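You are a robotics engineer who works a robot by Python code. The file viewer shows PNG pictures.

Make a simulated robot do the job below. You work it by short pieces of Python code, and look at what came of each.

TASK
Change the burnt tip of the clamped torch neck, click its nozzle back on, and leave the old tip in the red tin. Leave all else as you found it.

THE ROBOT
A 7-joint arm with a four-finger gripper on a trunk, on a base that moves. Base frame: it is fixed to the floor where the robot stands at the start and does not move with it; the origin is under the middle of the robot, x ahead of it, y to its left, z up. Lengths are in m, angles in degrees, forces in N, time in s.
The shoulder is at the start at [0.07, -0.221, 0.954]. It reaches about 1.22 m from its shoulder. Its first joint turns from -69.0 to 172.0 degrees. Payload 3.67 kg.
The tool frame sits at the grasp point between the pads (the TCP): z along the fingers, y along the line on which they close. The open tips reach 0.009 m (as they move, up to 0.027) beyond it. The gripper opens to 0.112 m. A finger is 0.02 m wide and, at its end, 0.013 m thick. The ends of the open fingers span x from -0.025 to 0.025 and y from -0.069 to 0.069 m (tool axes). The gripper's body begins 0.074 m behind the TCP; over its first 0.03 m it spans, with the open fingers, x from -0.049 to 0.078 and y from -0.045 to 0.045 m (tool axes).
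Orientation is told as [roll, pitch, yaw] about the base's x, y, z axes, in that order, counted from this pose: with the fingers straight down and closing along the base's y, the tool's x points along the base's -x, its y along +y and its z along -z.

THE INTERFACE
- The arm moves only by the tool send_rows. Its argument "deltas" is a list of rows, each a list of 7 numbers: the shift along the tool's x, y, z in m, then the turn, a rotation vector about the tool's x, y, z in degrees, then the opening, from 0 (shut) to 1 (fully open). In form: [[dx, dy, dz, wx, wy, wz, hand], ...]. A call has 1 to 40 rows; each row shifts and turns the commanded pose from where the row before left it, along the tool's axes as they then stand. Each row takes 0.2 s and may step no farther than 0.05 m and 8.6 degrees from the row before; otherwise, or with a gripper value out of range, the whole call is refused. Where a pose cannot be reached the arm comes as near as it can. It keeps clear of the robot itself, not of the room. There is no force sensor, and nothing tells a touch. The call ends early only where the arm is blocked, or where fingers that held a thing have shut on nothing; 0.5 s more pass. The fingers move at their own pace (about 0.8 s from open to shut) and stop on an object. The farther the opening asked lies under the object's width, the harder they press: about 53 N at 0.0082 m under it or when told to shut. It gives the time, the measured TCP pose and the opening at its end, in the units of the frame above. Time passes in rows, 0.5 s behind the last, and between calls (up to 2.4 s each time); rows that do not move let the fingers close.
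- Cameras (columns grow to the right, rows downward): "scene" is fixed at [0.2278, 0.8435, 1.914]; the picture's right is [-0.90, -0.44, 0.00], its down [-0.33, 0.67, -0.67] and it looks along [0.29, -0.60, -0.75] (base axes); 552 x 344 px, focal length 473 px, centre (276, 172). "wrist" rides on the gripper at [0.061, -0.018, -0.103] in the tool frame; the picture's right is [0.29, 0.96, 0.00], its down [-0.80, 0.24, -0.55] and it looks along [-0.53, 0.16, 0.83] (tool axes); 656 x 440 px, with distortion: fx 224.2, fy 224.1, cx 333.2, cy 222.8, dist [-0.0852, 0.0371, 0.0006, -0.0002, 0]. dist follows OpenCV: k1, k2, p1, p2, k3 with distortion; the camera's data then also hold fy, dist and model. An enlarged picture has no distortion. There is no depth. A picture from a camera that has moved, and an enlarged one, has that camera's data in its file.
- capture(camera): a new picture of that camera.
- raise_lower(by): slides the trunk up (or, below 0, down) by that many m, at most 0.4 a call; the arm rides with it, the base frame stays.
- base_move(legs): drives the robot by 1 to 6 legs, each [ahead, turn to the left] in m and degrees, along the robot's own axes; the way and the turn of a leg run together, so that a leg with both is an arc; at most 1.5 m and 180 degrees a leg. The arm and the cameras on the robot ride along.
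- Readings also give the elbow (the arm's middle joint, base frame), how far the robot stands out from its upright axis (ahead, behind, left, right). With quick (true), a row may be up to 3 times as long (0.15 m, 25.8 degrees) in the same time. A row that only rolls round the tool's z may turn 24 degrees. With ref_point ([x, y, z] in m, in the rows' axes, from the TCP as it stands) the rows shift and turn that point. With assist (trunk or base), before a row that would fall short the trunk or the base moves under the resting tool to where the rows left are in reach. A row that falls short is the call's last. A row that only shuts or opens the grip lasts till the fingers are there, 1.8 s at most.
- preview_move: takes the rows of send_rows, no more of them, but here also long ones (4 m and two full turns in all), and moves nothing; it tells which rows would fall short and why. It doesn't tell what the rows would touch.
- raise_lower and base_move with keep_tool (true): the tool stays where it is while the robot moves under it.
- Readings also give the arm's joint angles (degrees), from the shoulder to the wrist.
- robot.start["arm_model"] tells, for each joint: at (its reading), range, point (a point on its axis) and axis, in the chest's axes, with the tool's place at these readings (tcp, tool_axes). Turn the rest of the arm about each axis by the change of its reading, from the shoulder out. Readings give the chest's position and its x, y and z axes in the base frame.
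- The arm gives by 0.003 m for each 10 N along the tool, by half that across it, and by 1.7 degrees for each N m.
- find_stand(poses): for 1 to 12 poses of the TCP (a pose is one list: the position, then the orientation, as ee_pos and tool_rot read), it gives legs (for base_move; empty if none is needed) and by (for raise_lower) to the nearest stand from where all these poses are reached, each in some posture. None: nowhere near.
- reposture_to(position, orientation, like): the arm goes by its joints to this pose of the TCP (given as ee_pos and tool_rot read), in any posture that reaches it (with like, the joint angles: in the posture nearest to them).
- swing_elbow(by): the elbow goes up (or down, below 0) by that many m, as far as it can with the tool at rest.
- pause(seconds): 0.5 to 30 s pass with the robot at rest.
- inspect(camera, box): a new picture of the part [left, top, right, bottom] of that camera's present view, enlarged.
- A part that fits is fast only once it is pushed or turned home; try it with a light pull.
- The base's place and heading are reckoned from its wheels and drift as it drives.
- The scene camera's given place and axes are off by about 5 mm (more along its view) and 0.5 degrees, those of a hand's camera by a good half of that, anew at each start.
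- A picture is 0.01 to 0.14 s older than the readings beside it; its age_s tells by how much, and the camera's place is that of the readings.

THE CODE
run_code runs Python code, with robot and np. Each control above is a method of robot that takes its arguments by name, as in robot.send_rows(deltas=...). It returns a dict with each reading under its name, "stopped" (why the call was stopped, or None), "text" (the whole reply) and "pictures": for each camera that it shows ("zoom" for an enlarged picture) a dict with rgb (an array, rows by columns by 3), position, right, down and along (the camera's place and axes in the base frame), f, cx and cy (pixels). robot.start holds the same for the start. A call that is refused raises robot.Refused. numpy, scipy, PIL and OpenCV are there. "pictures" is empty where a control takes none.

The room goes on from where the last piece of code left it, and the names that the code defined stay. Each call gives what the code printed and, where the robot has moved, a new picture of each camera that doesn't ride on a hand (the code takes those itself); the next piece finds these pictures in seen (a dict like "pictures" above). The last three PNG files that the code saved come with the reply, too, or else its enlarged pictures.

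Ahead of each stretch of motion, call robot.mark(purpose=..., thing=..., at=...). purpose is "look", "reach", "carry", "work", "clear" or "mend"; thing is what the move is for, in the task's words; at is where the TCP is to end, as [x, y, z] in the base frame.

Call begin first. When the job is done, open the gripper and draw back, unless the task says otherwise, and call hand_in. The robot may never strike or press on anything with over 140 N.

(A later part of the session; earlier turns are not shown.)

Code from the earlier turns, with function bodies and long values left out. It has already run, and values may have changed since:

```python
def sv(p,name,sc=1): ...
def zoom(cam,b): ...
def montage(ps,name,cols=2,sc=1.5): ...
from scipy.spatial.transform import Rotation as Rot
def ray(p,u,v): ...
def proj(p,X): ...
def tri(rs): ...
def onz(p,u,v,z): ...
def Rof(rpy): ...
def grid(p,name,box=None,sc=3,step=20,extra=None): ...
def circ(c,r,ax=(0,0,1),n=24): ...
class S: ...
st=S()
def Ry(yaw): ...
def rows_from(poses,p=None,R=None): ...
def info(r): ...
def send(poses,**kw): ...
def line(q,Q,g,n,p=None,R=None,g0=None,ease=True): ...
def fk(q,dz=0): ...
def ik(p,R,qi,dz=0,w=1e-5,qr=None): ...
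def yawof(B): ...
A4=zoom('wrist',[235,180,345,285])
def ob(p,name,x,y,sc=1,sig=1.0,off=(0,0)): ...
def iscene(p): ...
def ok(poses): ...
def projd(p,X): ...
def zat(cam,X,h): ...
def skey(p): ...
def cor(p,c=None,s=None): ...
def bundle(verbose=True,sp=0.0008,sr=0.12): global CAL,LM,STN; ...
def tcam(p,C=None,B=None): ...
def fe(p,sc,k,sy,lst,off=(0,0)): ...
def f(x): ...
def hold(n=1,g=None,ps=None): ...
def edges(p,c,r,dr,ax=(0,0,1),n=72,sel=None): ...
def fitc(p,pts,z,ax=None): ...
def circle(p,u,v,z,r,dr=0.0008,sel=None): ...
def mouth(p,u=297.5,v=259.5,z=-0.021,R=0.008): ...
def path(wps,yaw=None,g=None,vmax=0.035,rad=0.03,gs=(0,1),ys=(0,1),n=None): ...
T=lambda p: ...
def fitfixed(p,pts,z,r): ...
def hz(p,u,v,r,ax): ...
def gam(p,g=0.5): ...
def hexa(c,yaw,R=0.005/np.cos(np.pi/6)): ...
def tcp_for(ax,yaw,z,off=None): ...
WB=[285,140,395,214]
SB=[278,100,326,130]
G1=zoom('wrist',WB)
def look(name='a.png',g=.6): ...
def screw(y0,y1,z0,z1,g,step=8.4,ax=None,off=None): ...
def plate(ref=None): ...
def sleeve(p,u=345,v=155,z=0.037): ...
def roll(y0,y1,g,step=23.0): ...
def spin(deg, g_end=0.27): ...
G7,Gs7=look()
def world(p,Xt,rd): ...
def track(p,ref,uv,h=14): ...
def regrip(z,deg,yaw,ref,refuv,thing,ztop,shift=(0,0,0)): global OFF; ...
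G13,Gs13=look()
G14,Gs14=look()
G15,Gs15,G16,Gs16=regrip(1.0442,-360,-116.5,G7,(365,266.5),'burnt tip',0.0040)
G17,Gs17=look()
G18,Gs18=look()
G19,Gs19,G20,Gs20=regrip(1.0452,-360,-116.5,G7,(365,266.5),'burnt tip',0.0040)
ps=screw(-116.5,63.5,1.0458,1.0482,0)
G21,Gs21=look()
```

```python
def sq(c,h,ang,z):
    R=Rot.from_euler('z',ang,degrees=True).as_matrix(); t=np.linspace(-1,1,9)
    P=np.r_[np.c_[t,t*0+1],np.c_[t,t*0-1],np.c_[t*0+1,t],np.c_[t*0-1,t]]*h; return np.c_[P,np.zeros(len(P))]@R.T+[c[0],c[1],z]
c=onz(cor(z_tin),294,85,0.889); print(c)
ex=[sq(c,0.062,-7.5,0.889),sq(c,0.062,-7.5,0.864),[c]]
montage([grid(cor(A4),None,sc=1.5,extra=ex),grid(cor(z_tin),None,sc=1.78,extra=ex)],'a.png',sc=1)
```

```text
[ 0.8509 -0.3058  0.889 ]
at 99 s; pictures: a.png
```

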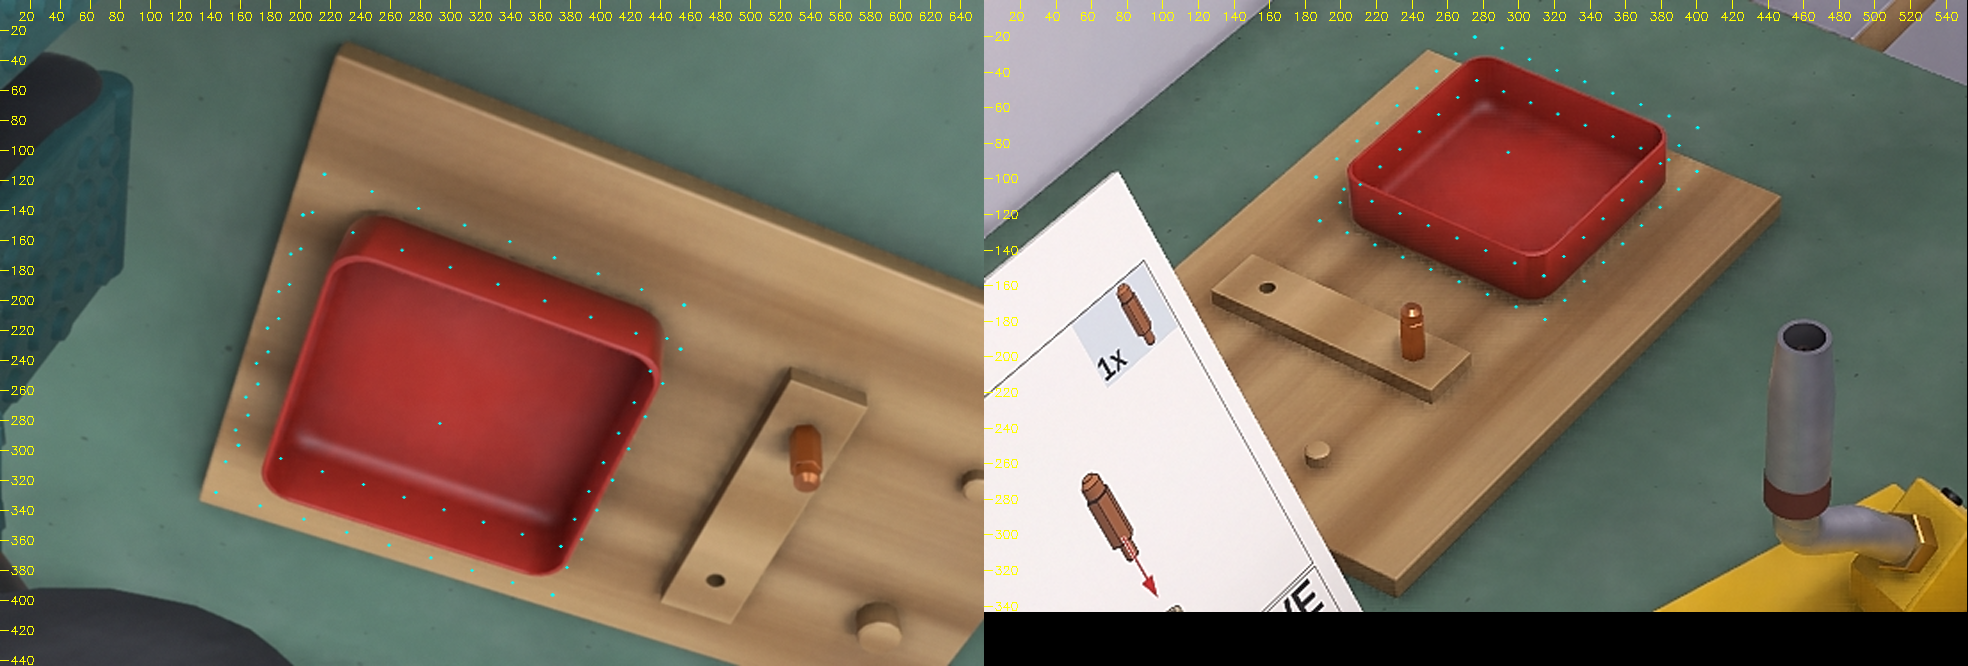

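```python
tin=np.array([0.848,-0.302,0.9065])
ps=path([st.p+[0,0,0.035],[0.75,-0.21,1.05],[tin[0],tin[1],0.985],tin],yaw=140,rad=0.025,ys=(0.07,0.9),n=19)
print(np.abs(np.array(rows_from(ps))).max(0)); 
for p in ps[:5]: print(p[0])
ok(ps)
robot.mark(purpose='carry',thing='burnt tip',at=tin.tolist())
send(ps)
H1=zoom('wrist',[180,40,500,280]); Hs=zoom('scene',[225,55,305,115]); Hb=zoom('scene',SB)
montage([grid(H1,None,sc=1.5),grid(Hs,None,sc=1.78)],'a.png',sc=1); grid(gam(Hb,.7),'b.png',box=[170,160,330,340],sc=6);
```

```text
[0.0259 0.0236 0.022  0.     0.     6.786  0.    ]
[ 0.6176 -0.0702  1.0557]
[ 0.6177 -0.0704  1.0685]
[ 0.6257 -0.0788  1.0795]
[ 0.6403 -0.0943  1.0775]
[ 0.6572 -0.1121  1.0733]
{'stopped': None, 'clock': 103.1, 'ee_pos': [0.8451, -0.3047, 0.9074], 'tool_rot': [0.0, 0.2, 139.7], 'finger_gap': 0.0112, 'joint angles': [114.8, 44.0, 71.0, 83.0, -72.6, -90.9, -103.5], 'elbow': [0.4371, -0.5592, 1.1095], 'chest position': [0.0003, -0.0011, 0.9535]}
cmd [ 0.848  -0.302   0.9065] err mm [-2.9 -2.7  0.9]
at 103 s; pictures: scene, a.png, b.png
```

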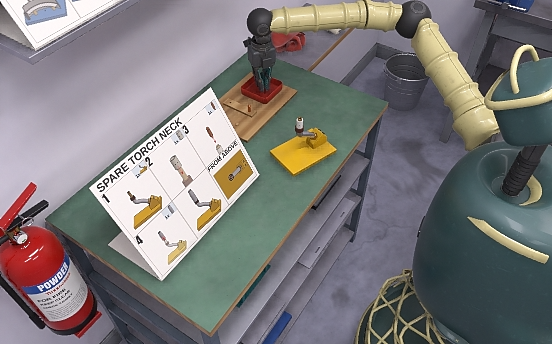

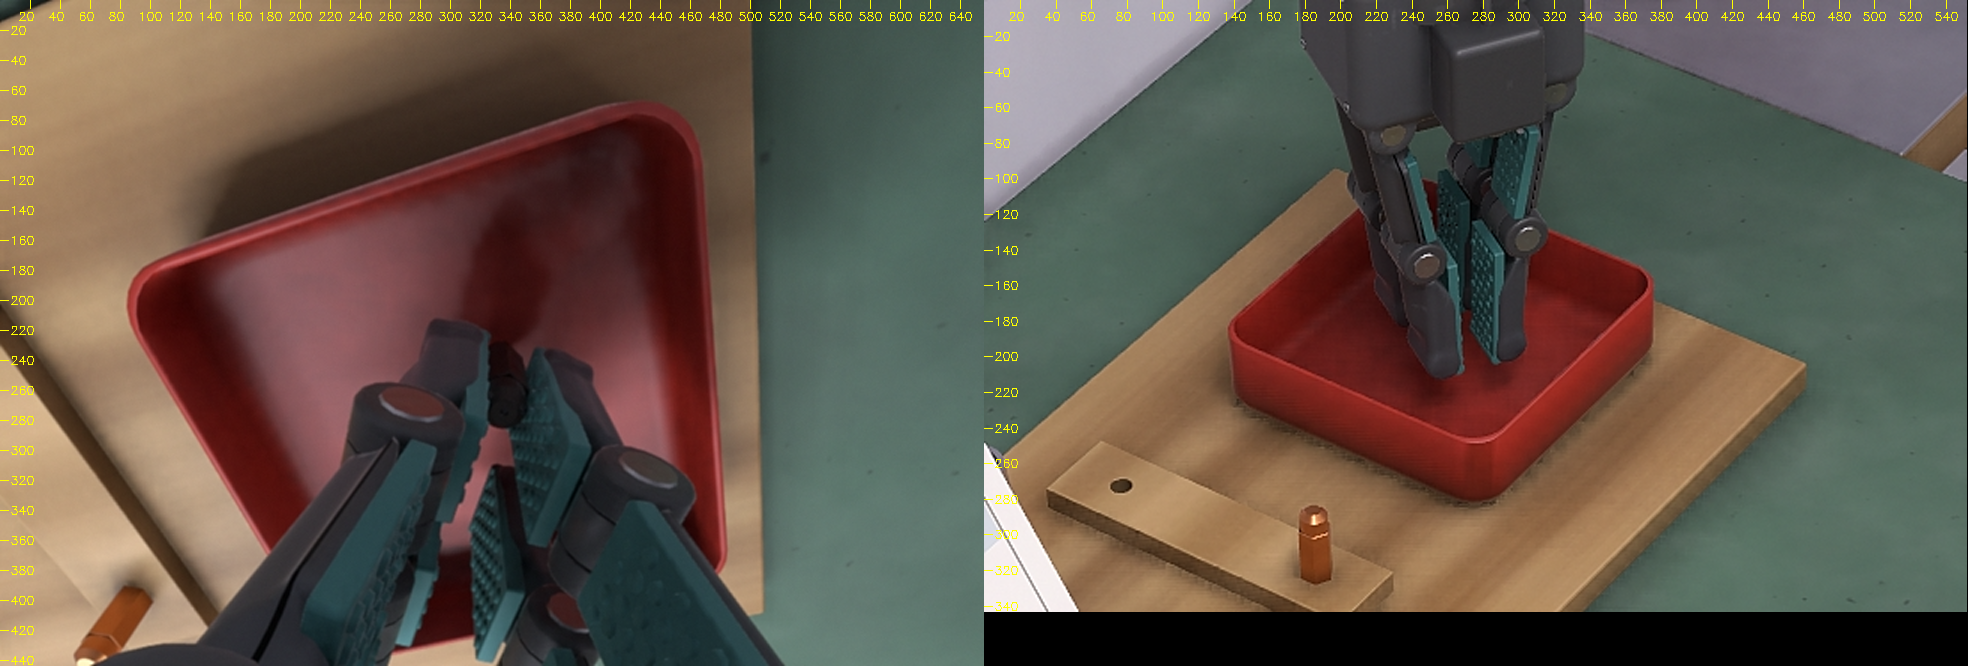

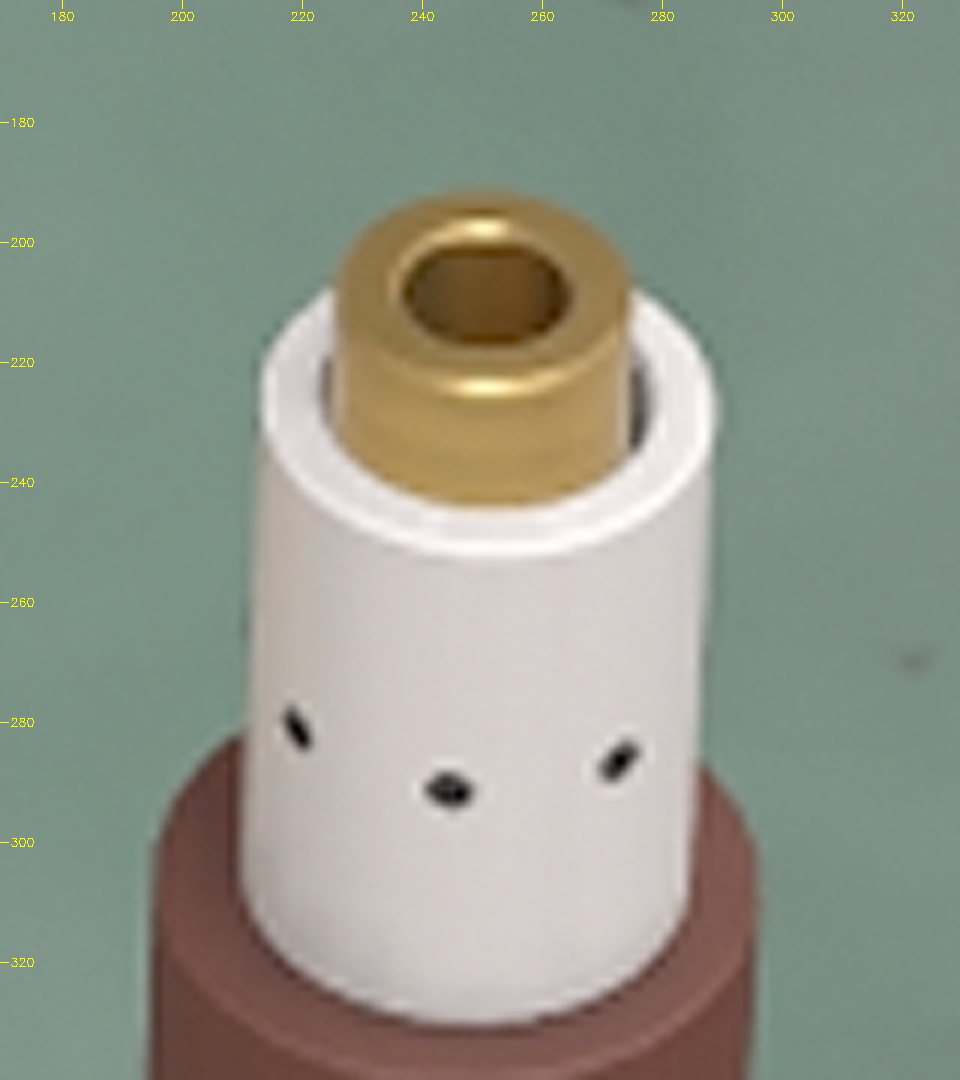

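```python
robot.mark(purpose='clear',thing='burnt tip',at=st.p.tolist())
send([(st.p-[0,0,0.002],st.R,0.0),(st.p-[0,0,0.002],st.R,0.27)])
H2=zoom('wrist',[180,40,500,280]); Hs2=zoom('scene',[225,55,305,115]); H3=zat('wrist',LM['tiptop']-[0,0,0.012],38)
montage([grid(H2,None,sc=1.5),grid(Hs2,None,sc=1.78)],'a.png',sc=1); grid(cor(H3),'b.png',sc=2,extra=[[LM['tiptop']]]); print(st.r['text'])
```

```text
{'stopped': None, 'clock': 103.7, 'ee_pos': [0.8447, -0.3043, 0.9049], 'tool_rot': [0.0, 0.1, 139.7], 'finger_gap': 0.031, 'joint angles': [114.7, 44.0, 70.9, 83.1, -72.6, -90.7, -103.4], 'elbow': [0.4371, -0.5592, 1.1095], 'chest position': [0.0003, -0.0011, 0.9535]}
cmd [ 0.848  -0.302   0.9045] err mm [-3.3 -2.3  0.4]
clock: 103.7
ee_pos: [0.8447, -0.3043, 0.9049]
tool_rot: [0.0, 0.1, 139.7]
finger_gap: 0.031
joint angles: [114.7, 44.0, 70.9, 83.1, -72.6, -90.7, -103.4]
elbow: [0.4371, -0.5592, 1.1095]
joints allow a turn about the tool's z of: [340.0, -70.0]
trunk travel left (down, up): [-0.402, 0.438]
robot x, y, heading: [-0.0024, -0.0009, 0.3]
stands out: [0.927, 0.28, 0.3, 0.652]
chest position: [0.0003, -0.0011, 0.9535]
chest axes: [[1.0, 0.0, -0.0003], [0.0, 1.0, 0.0007], [0.0003, -0.0007, 1.0]]
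at 104 s; pictures: scene, a.png, b.png
```

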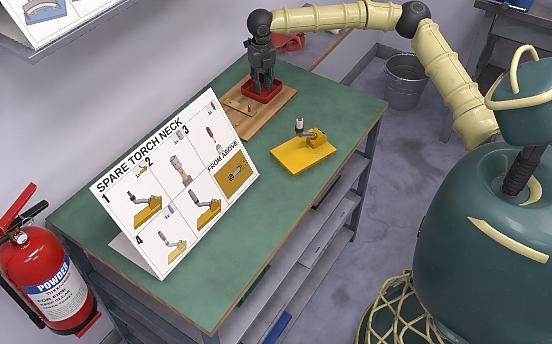

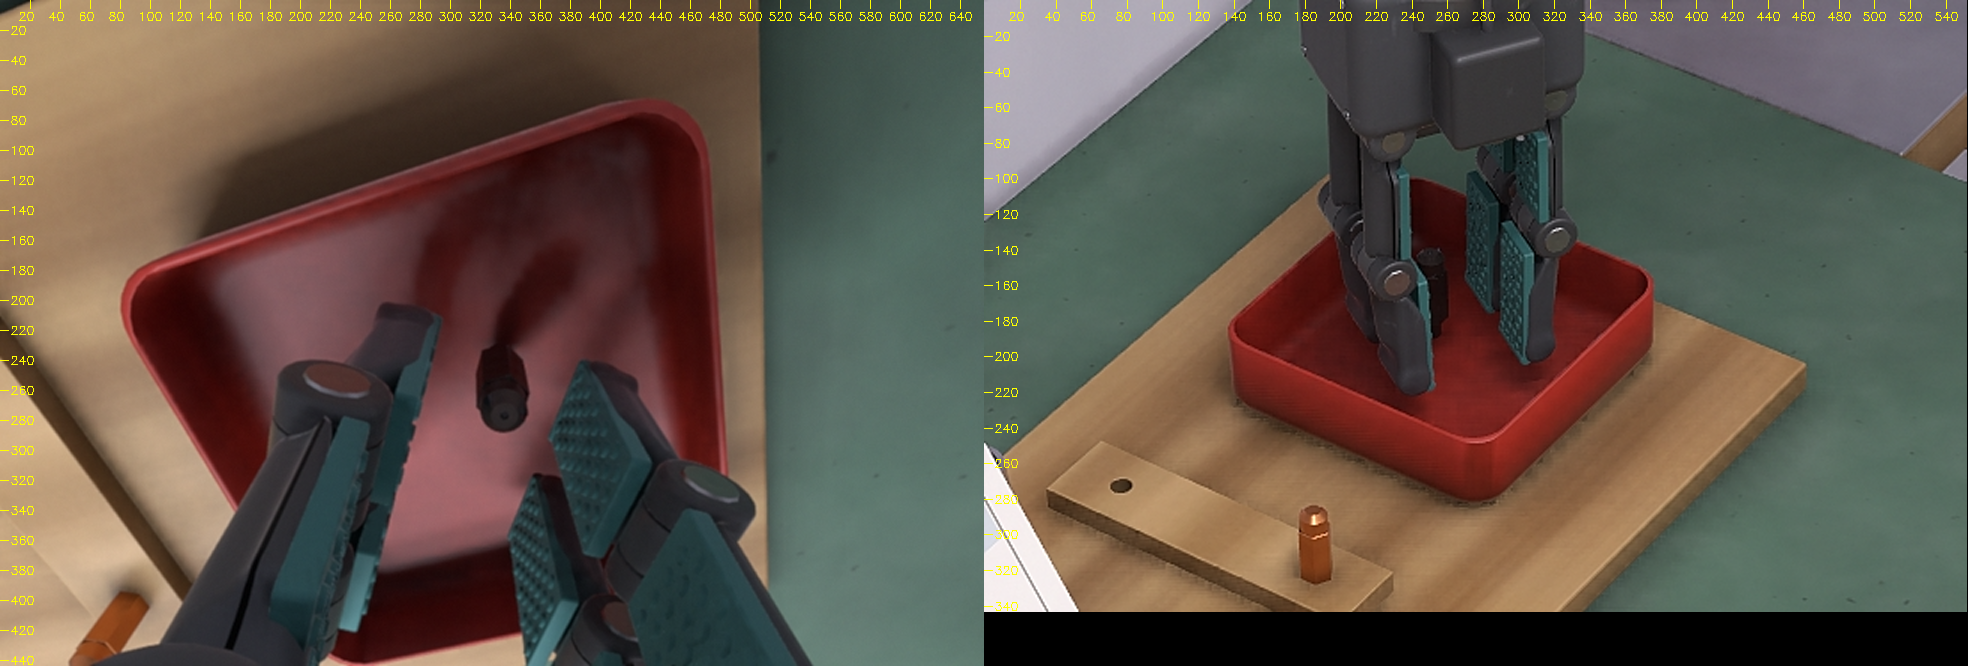

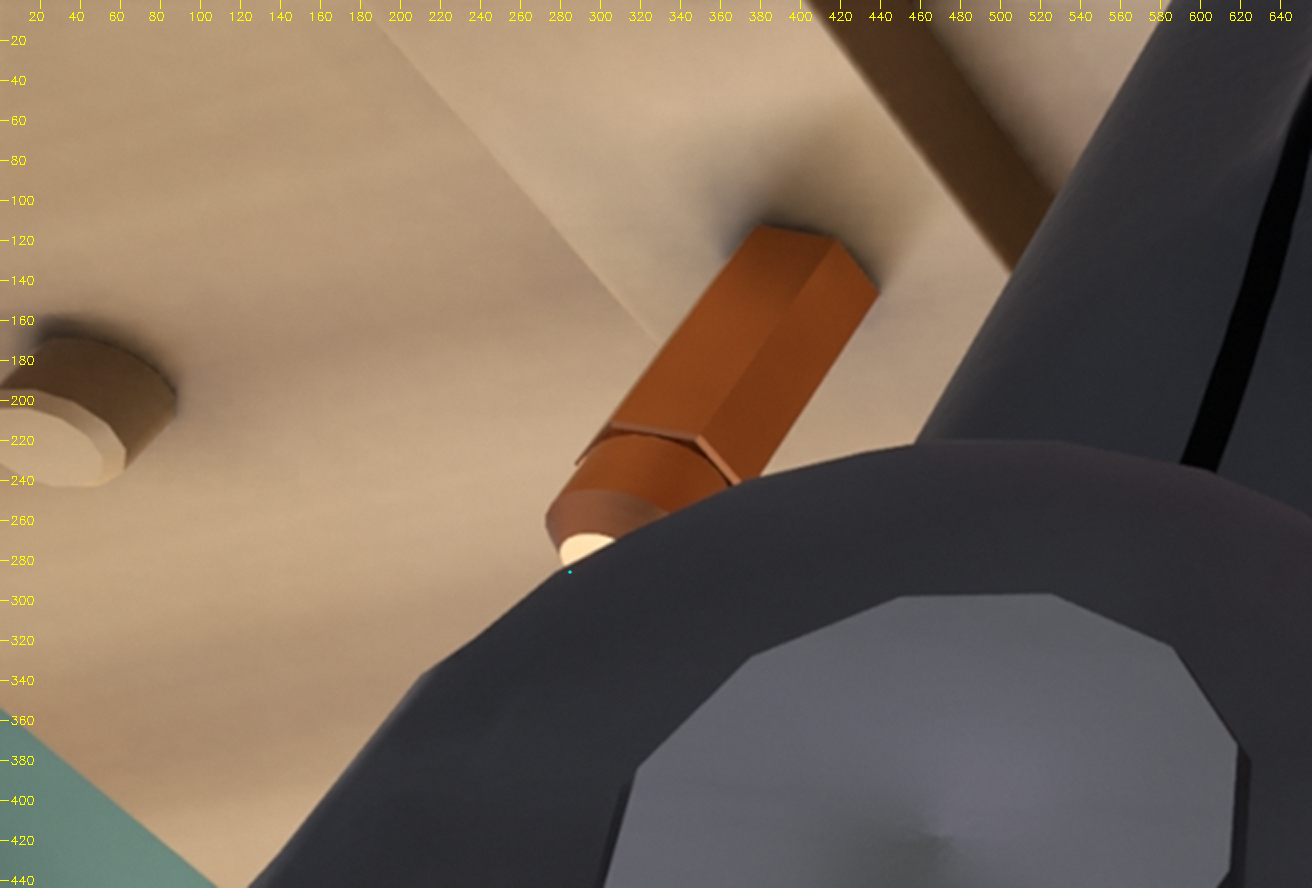

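```python
st.p=np.array([0.8451,-0.3043,0.9048]); st.R=Ry(139.7)
OFF=0.0155; NT=np.array([0.8324,-0.184])
t=tcp_for(NT,172.5,0.9045)
ps=path([[st.p[0],st.p[1],0.962],[t[0],t[1],0.962],t],yaw=172.5,g=0.24,rad=0.025,ys=(0.17,0.8),gs=(0.3,0.6),n=12); ps+=hold(1,ps=ps)
print(np.abs(np.array(rows_from(ps))).max(0)); ok(ps)
robot.mark(purpose='reach',thing='new tip',at=t.tolist())
send(ps)
NB=[226,90,274,120]
I1=zoom('wrist',WB); Is=zoom('scene',NB); grid(gam(I1,.8),'a.png',sc=2.5); grid(Is,'b.png',sc=2);
```

```text
[0.0179 0.0209 0.0182 0.     0.     6.0259 0.27  ]
{'stopped': None, 'clock': 106.7, 'ee_pos': [0.8172, -0.1817, 0.9044], 'tool_rot': [-0.1, -0.1, 172.5], 'finger_gap': 0.0277, 'joint angles': [112.7, 38.2, 75.4, 88.5, -72.4, -90.4, -124.5], 'elbow': [0.4693, -0.517, 1.1135], 'chest position': [0.0004, -0.001, 0.9539]}
cmd [ 0.817  -0.182   0.9045] err mm [ 0.1674  0.2768 -0.1   ]
at 107 s; pictures: scene, a.png, b.png
```

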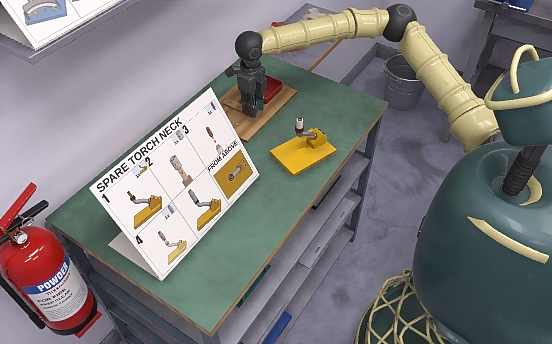

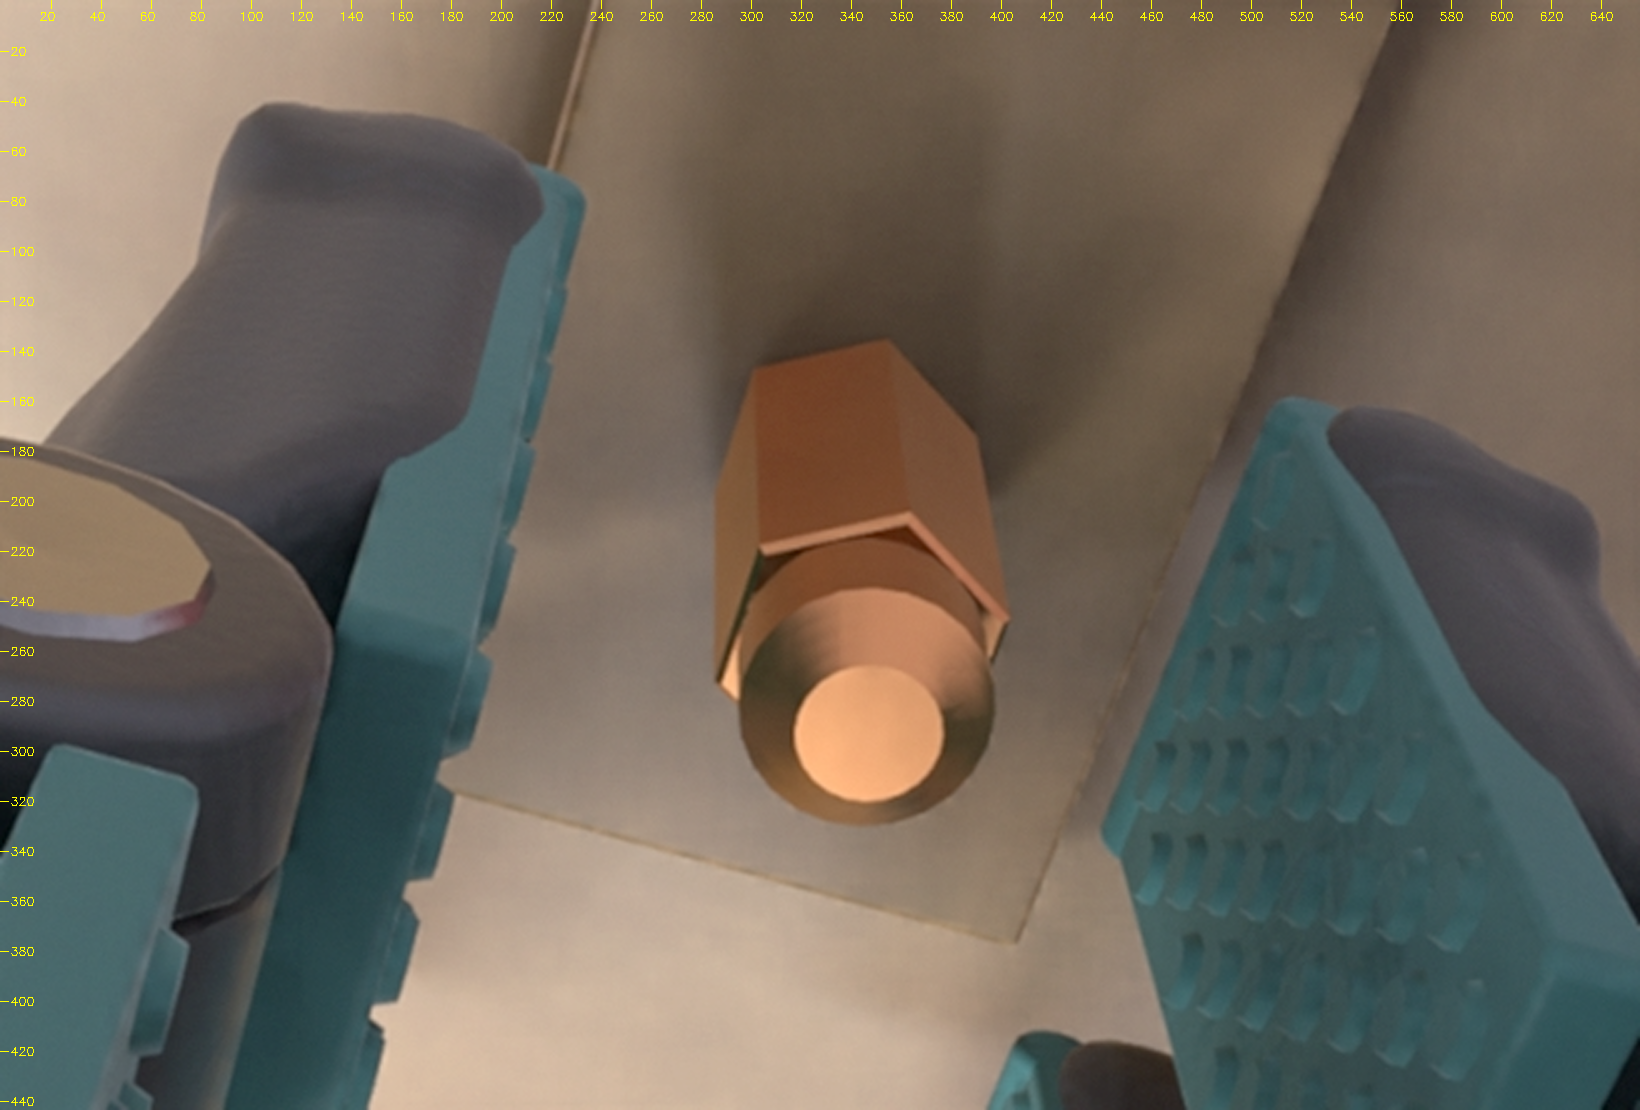

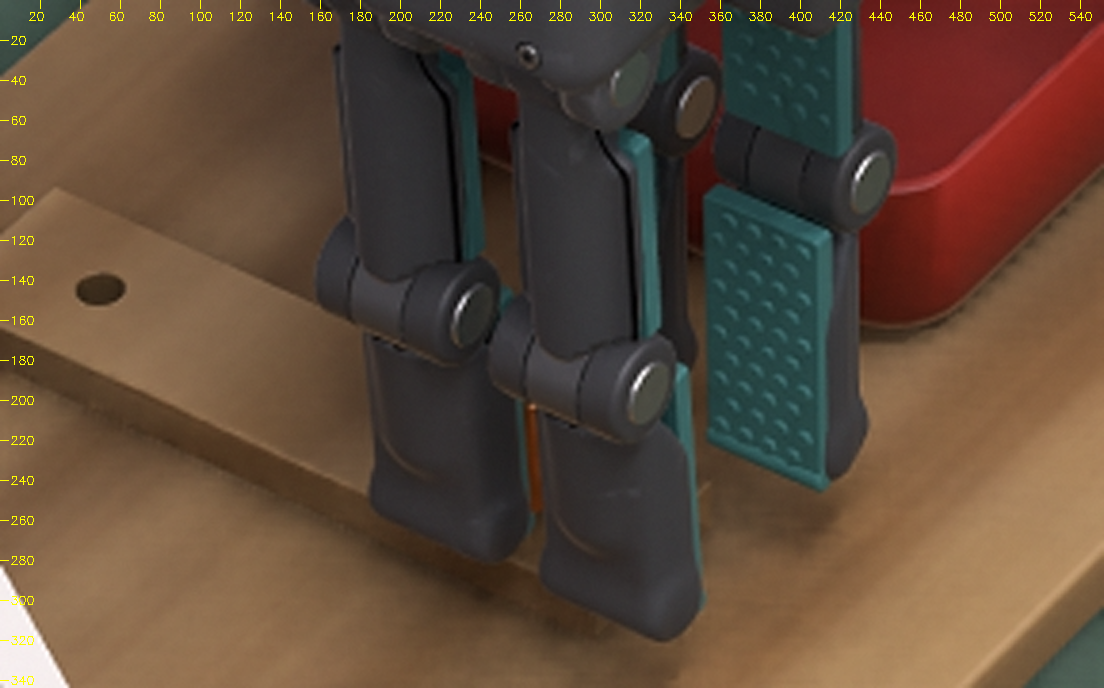

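```python
print('old G1',circle(T(gam(G1,.5)),360,280.4,0.0047,0.0026,dr=0.0004)[:3])
print('old G7',circle(T(gam(G7,.5)),365,266.5,0.004,0.0026,dr=0.0004)[:3])
print('new',circle(T(I1),347.5,293,0.005,0.0026,dr=0.0004)[:3])
print('new nose',circle(T(I1),346.5,282.5,0.0075,0.0046,dr=0.0004)[:3])
q=T(I1)
H=np.array([onz(q,u/2.5,v/2.5,0.032) for u,v in [(754,370),(888,339),(977,436)]]); print(np.linalg.norm(np.diff(H,axis=0),axis=1),[np.degrees(np.arctan2(d[1],d[0])) for d in np.diff(H,axis=0)],H[0]+H[2]-H[1])
H=np.array([onz(q,u/2.5,v/2.5,0.0125) for u,v in [(715,682),(759,545),(910,511),(1011,616)]]); print(np.linalg.norm(np.diff(H,axis=0),axis=1),[np.degrees(np.arctan2(d[1],d[0])) for d in np.diff(H,axis=0)],(H[0]+H[3])/2)
# block width (29.4 mm by the fit) gives the distance
for z in (0.031,0.033):
    a=onz(q,573/2.5,85/2.5,z); b=onz(q,1019/2.5,942/2.5,z); c=onz(q,1388/2.5,30/2.5,z); print(z,np.linalg.norm(np.cross(a-b,(c-b)/np.linalg.norm(c-b))))
print(np.linalg.norm(LM['k3']-LM['k4']))
```

```text
old G1 (array([0.0162, 0.0024, 0.0047]), np.float64(0.0026113967172753712), np.float64(1.2990098122108145e-05))
old G7 (array([0.0178, 0.0023, 0.004 ]), np.float64(0.00261870805322801), np.float64(1.3706982175366693e-05))
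new (array([0.0146, 0.0017, 0.005 ]), np.float64(0.0026523493688296665), np.float64(1.1649040139503561e-05))
new nose (array([0.0144, 0.0018, 0.0075]), np.float64(0.004684314461443329), np.float64(1.2397922801419409e-05))
[0.0057 0.0057] [np.float64(59.86553937054842), np.float64(120.20454895740448)] [0.0145 0.0019 0.032 ]
[0.0057 0.0057 0.0057] [np.float64(-0.24147865750334935), np.float64(59.8196457821521), np.float64(119.61354252521387)] [0.0145 0.0018 0.0125]
0.031 0.030095606281918295
0.033 0.03054479443537976
0.02975743901295877
at 107 s; pictures: none, as the robot has not moved
```

```python
t=st.p+st.R@[-0.0005,0,0.0008]
robot.mark(purpose='reach',thing='new tip',at=t.tolist())
send([(t,st.R,0.16),(t,st.R,0.11),(t,st.R,0.0)])
I2=zoom('wrist',WB); grid(gam(I2,.8),'b.png',box=[200,0,500,400],sc=3);
print('new',circle(T(I2),351,292,0.004,0.0026,dr=0.0006,sel=lambda a:a<130 or a>230)[:3])
```

```text
{'stopped': None, 'clock': 108.1, 'ee_pos': [0.817, -0.1813, 0.9042], 'tool_rot': [-0.2, -0.2, 172.5], 'finger_gap': 0.0112, 'joint angles': [112.7, 38.2, 75.4, 88.5, -72.3, -90.4, -124.5], 'elbow': [0.4693, -0.517, 1.1135], 'chest position': [0.0004, -0.001, 0.9539]}
cmd [ 0.8165 -0.1819  0.9037] err mm [0.4631 0.6116 0.5   ]
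new (array([0.0147, 0.0019, 0.004 ]), np.float64(0.002651229535654377), np.float64(5.638973242264207e-06))
at 108 s; pictures: scene, b.png
```

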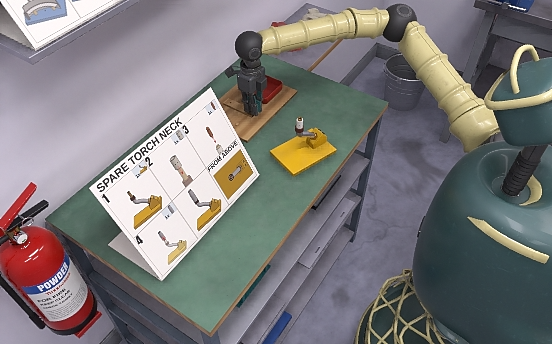

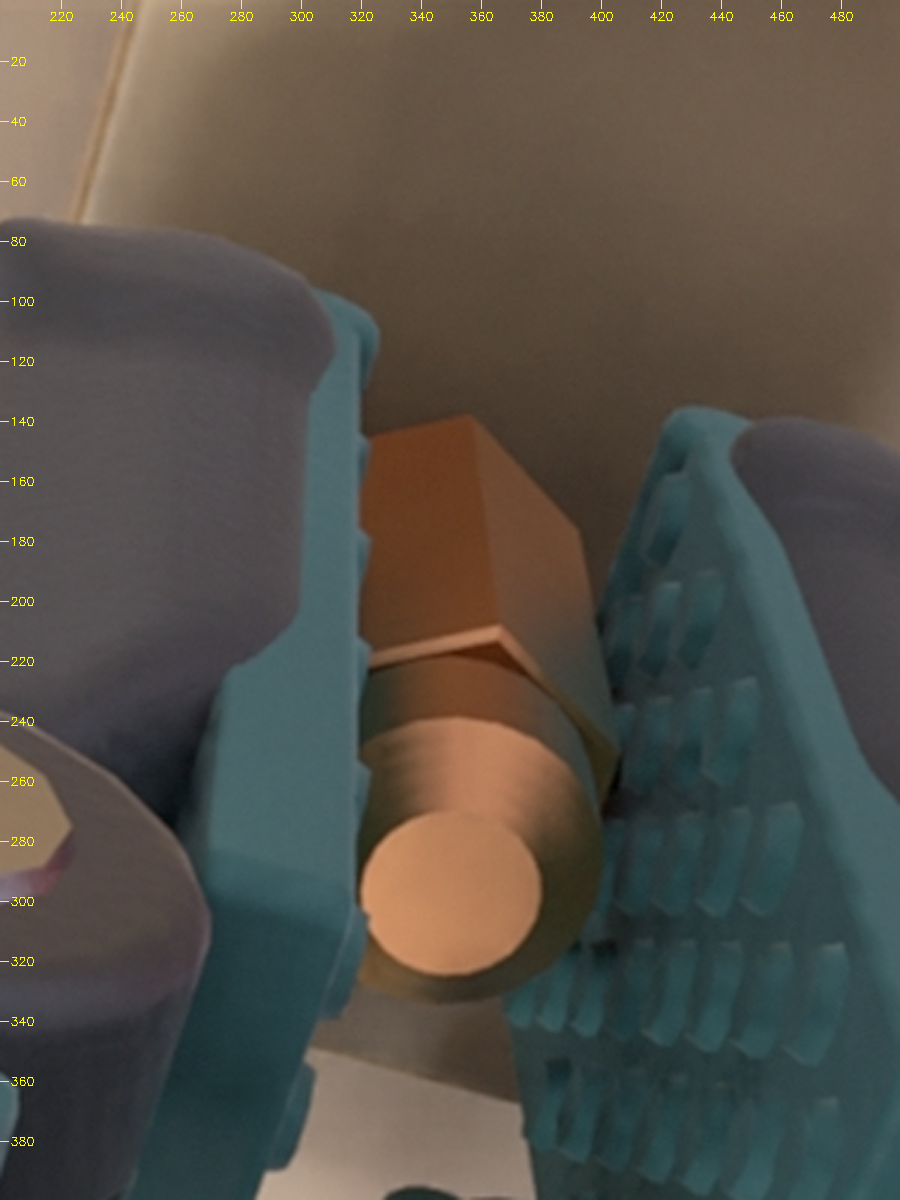

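```python
OFF=0.0148; AXT=np.array([0.6102,-0.0846])
t=tcp_for(AXT,243.5,1.058)
robot.mark(purpose='carry',thing='new tip',at=t.tolist())
p0=st.p.copy()
pre=[(p0+[0.0002,0.0002,0.003],st.R,0.0),(p0+[0.0002,0.0002,0.009],st.R,0.0)]
st.p=pre[-1][0].copy()
ps=pre+path([p0+[0,0,0.07],[0.70,-0.135,1.085],[t[0],t[1],1.092],t],yaw=243.5,rad=0.025,ys=(0.08,0.88),n=18); st.p=p0; ps+=hold(1,ps=ps)
print(np.abs(np.array(rows_from(ps))).max(0)); ok(ps)
send(ps)
J1,Js1=look(g=.8); grid(gam(J1,.8),'b.png',box=[220,0,480,350],sc=3); grid(gam(Js1,.7),'c.png',box=[170,100,330,280],sc=6);
```

```text
[0.0163 0.0228 0.019  0.     0.     6.8784 0.    ]
{'stopped': None, 'clock': 112.5, 'ee_pos': [0.6037, -0.0992, 1.0581], 'tool_rot': [0.0, 0.0, -116.5], 'finger_gap': 0.0112, 'joint angles': [120.0, 40.7, 91.6, 109.7, -61.0, -101.6, -171.1], 'elbow': [0.4275, -0.5346, 1.1614], 'chest position': [0.0009, -0.0006, 0.9569]}
cmd [ 0.6036 -0.0978  1.058 ] err mm [ 0.1037 -1.355   0.1   ]
at 113 s; pictures: scene, a.png, b.png, c.png
```

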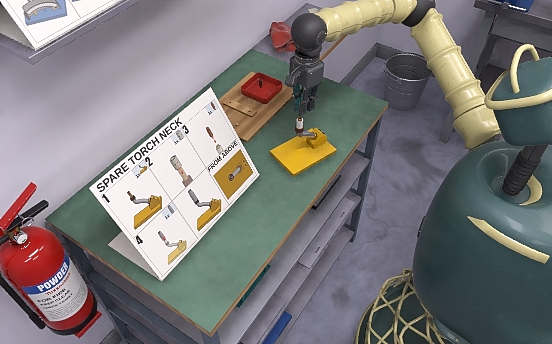

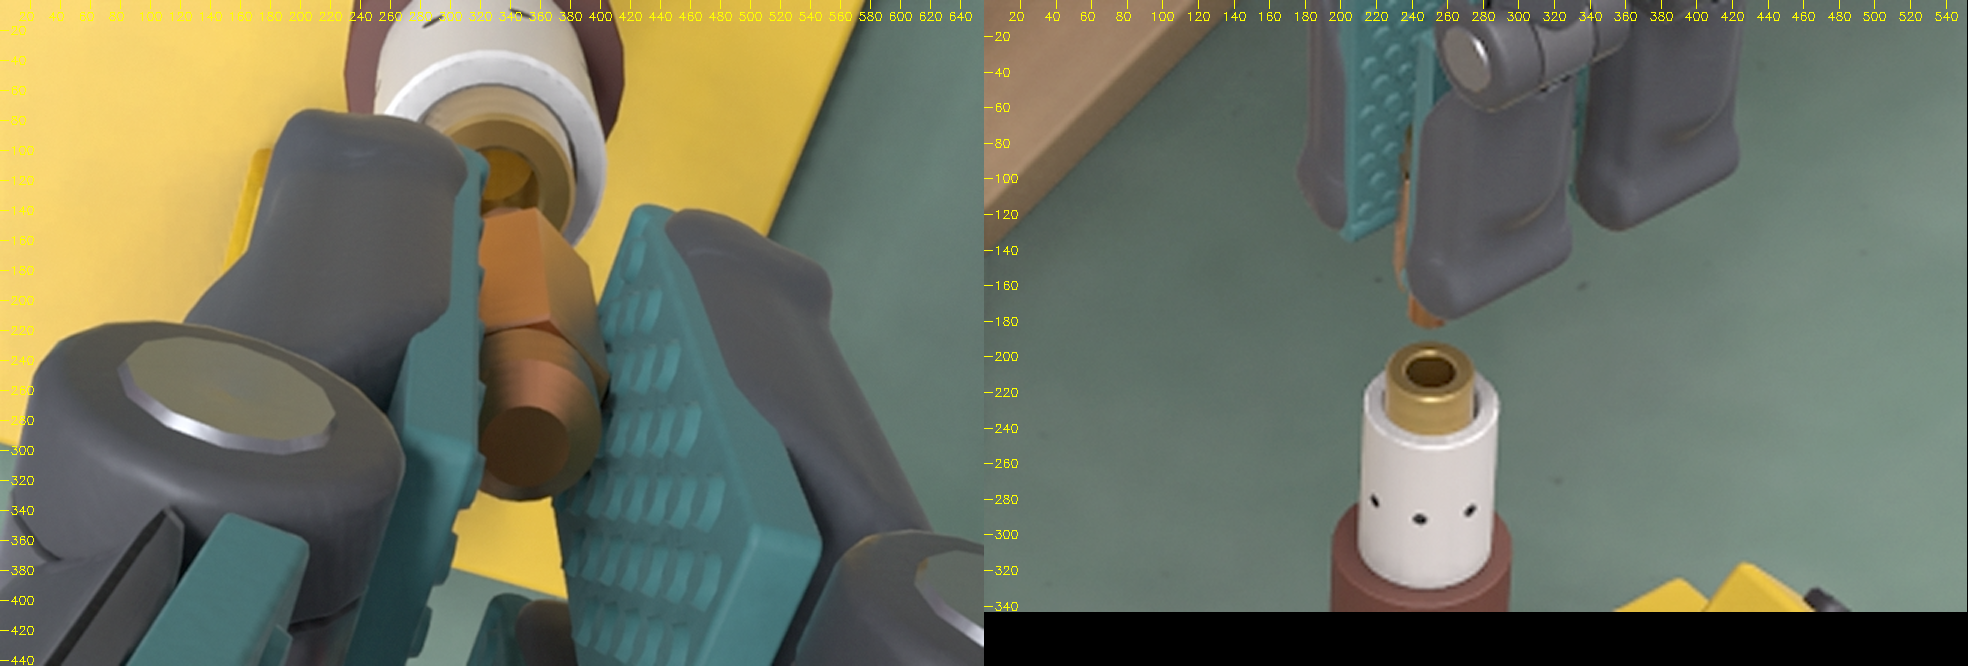

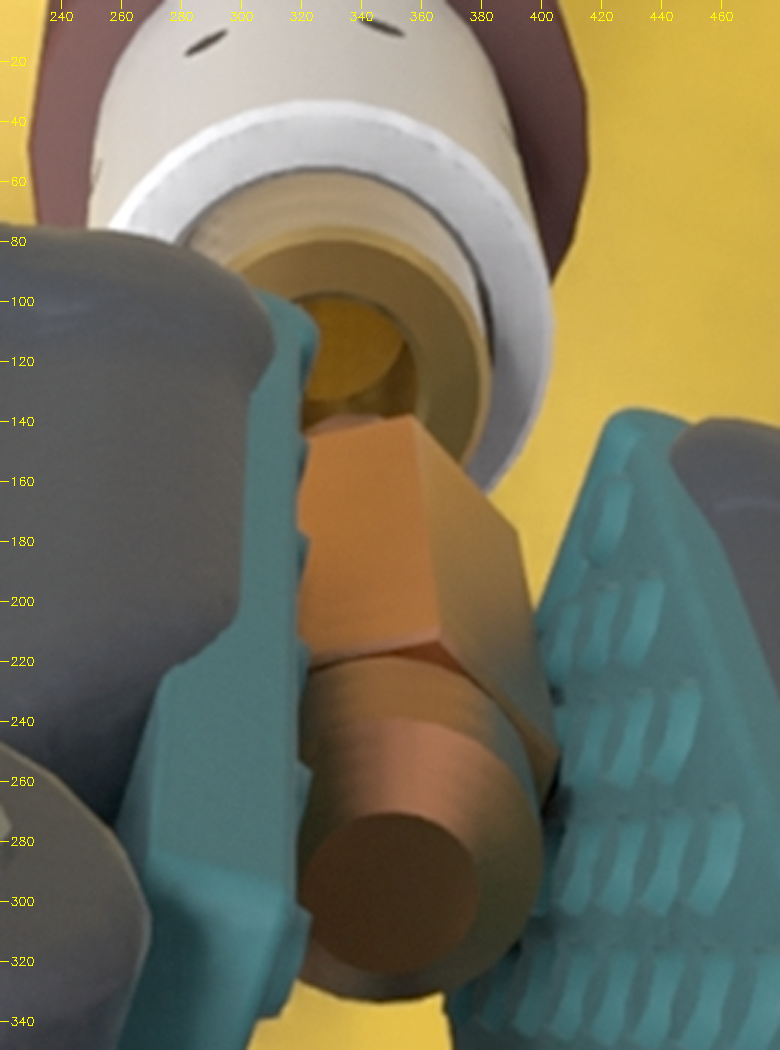

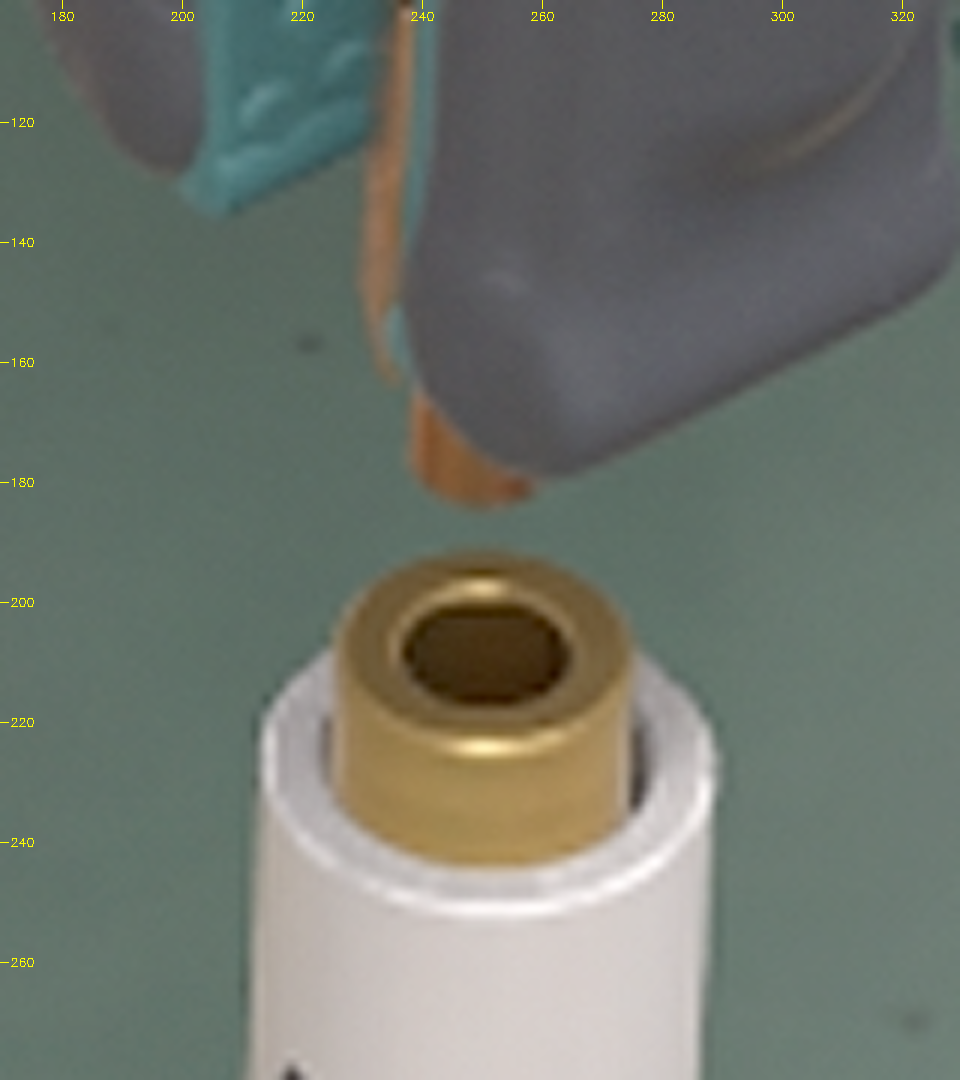

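```python
q=T(J1)
def bore(p,u,v,z):
    q=T(p); c=onz(q,u,v,z); 
    c1,r1,e1,_=circle(q,u,v,z,0.0056,dr=0.0003,sel=lambda a:a<120 or a>330); return c1,r1,e1
for z in (0.046,0.048): print(bore(J1,333,126,z))
print('top',circle(q,349.5,297,0.0035,0.0026,dr=0.0004,sel=lambda a:a<130 or a>300)[:3])
a,b=[onz(q,u,v,0.0305) for u,v in [(357.3,138),(392,176.5)]]; print('hex bottom',a,b,np.linalg.norm(a-b),a-[0.00565,0,0])
a,b=[onz(q,u,v,0.011) for u,v in [(366,208),(406,252)]]; print('hex top',a,b,np.linalg.norm(a-b),a-[0.00565,0,0])
print('stub edge',onz(q,337,137.6,0.0375))
```

```text
(array([0.0166, 0.0013, 0.046 ]), np.float64(0.005347537101619043), np.float64(7.114088775593552e-05))
(array([0.016 , 0.0016, 0.048 ]), np.float64(0.0053874395251010945), np.float64(6.192164228815229e-05))
top (array([0.0149, 0.0018, 0.0035]), np.float64(0.0026194282540695835), np.float64(1.2414458550931472e-05))
hex bottom [0.0205 0.0019 0.0305] [0.0176 0.0067 0.0305] 0.005577830236592001 [0.0148 0.0019 0.0305]
hex top [0.0205 0.0018 0.011 ] [0.0175 0.0068 0.011 ] 0.005758537295417544 [0.0148 0.0018 0.011 ]
stub edge [0.0178 0.0009 0.0375]
at 113 s; pictures: none, as the robot has not moved
```

```python
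for r in (0.0055,0.006):
    print('G1',circle(T(G1),348,170,0.0316,r,dr=0.00022,sel=lambda a:a<175)[:3])
def cfix(q,c,r,dr,sel,it=3):
    for k in range(it):
        pts=edges(q,c,r,dr,n=120,sel=sel); c,e=fitfixed(q,pts,c[2],r)
    return c,e,pts
c0=np.array([0.0158,0.0012,0.0472])
ex=[]
for r in (0.0055,0.006,0.0035):
    c,e,pts=cfix(T(J1),c0,r,0.00025,lambda a:a<112 or a>335); print(r,c,e,fitc(T(J1),pts,0.0472)); ex.append(circ(c,r))
ex.append(circ([0.0148,0.0019,0.0375],0.003)); ex.append(hexa([0.0148,0.0019,0.0305],0,0.00565))
A=grid(gam(T(J1),.8),None,box=[280,60,410,200],sc=7,extra=ex)
qs=cor(Js1); cb=onz(qs,250.5,207.3,1.011); print(cb)
B=grid(gam(qs,.7),None,box=[215,150,295,235],sc=11.5,extra=[circ(cb,0.006),circ(cb,0.0035),circ(cb+[0,0,.0097],0.003)])
montage([A,B],'a.png',sc=1)
```

```text
G1 (array([0.0162, 0.0024, 0.0316]), np.float64(0.005756691995732268), np.float64(7.153061206697023e-06))
G1 (array([0.0163, 0.0024, 0.0316]), np.float64(0.006214938640866868), np.float64(1.7970994185483036e-05))
0.0055 [0.0157 0.0012 0.0472] 4.1077784942371125e-05 (array([0.0153, 0.001 , 0.0472]), np.float64(0.005828106849881942), np.float64(6.6495714180080275e-06))
0.006 [0.0157 0.0011 0.0472] 3.40225522099764e-05 (array([0.0154, 0.001 , 0.0472]), np.float64(0.006268464356369584), np.float64(7.071208117768665e-06))
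0.0035 [0.0158 0.001  0.0472] 2.9294095098439128e-05 (array([0.0159, 0.001 , 0.0472]), np.float64(0.003396120505988932), np.float64(2.6302883005834433e-05))
[ 0.6103 -0.0824  1.011 ]
at 113 s; pictures: a.png
```

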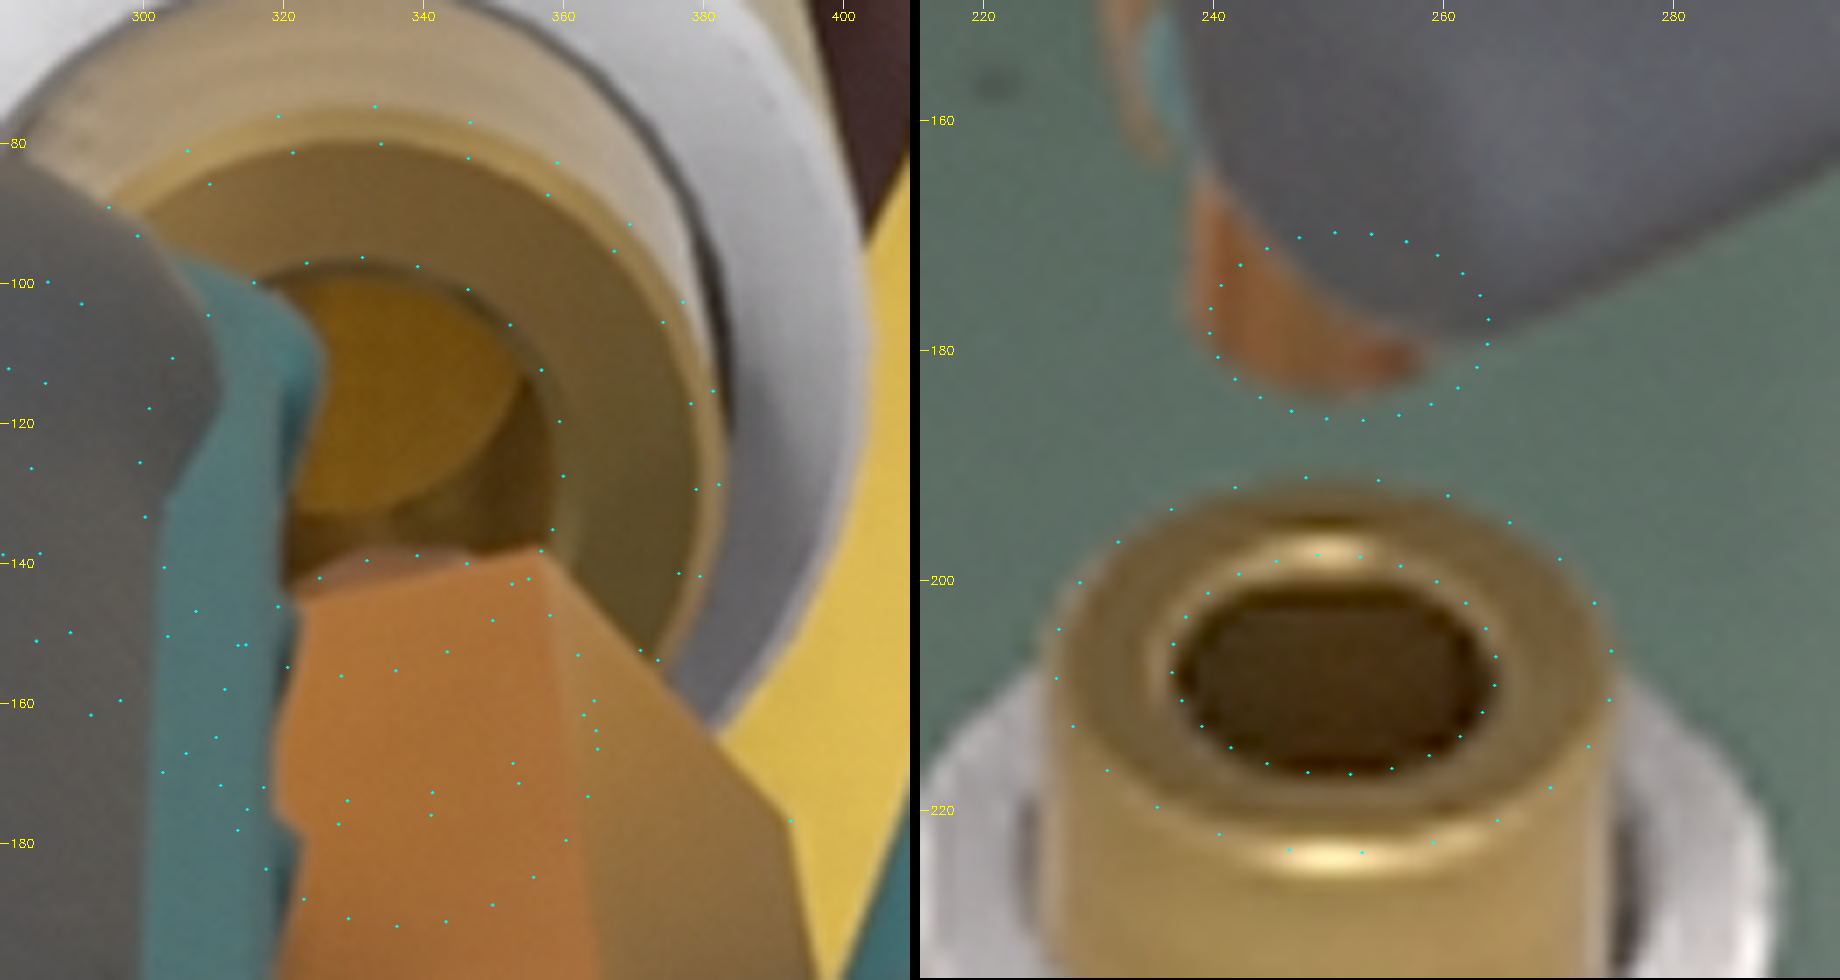

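```python
AXT=AXT+[-0.00075,0.0007]
robot.mark(purpose='carry',thing='new tip',at=tcp_for(AXT,243.5,1.0445).tolist())
send([(tcp_for(AXT,243.5,z),Ry(243.5),0) for z in (1.055,1.052,1.0505)])
J2,Js2=look(g=.8)
c,e,_=cfix(T(J2),np.array([0.0149,0.0019,0.0397]),0.00578,0.0004,lambda a:a<112 or a>350); print(c,e)
A=grid(gam(T(J2),.8),None,box=[280,60,410,200],sc=7,extra=[circ([0.0149,0.0019,0.0397],0.00578)])
B=grid(gam(cor(Js2),.7),None,box=[215,150,295,235],sc=11.5,extra=[circ(cb+[0,0,.002],0.003)])
montage([A,B],'b.png',sc=1)
```

```text
{'stopped': None, 'clock': 113.3, 'ee_pos': [0.6031, -0.0966, 1.0501], 'tool_rot': [0.0, -0.1, -116.5], 'finger_gap': 0.0112, 'joint angles': [119.8, 40.7, 91.3, 110.3, -61.3, -101.0, -170.7], 'elbow': [0.4343, -0.535, 1.162], 'chest position': [0.001, -0.0005, 0.9569]}
cmd [ 0.6028 -0.0971  1.0505] err mm [ 0.2537  0.545  -0.4   ]
[0.015  0.0025 0.0397] 6.400921937217176e-05
at 113 s; pictures: scene, a.png, b.png
```

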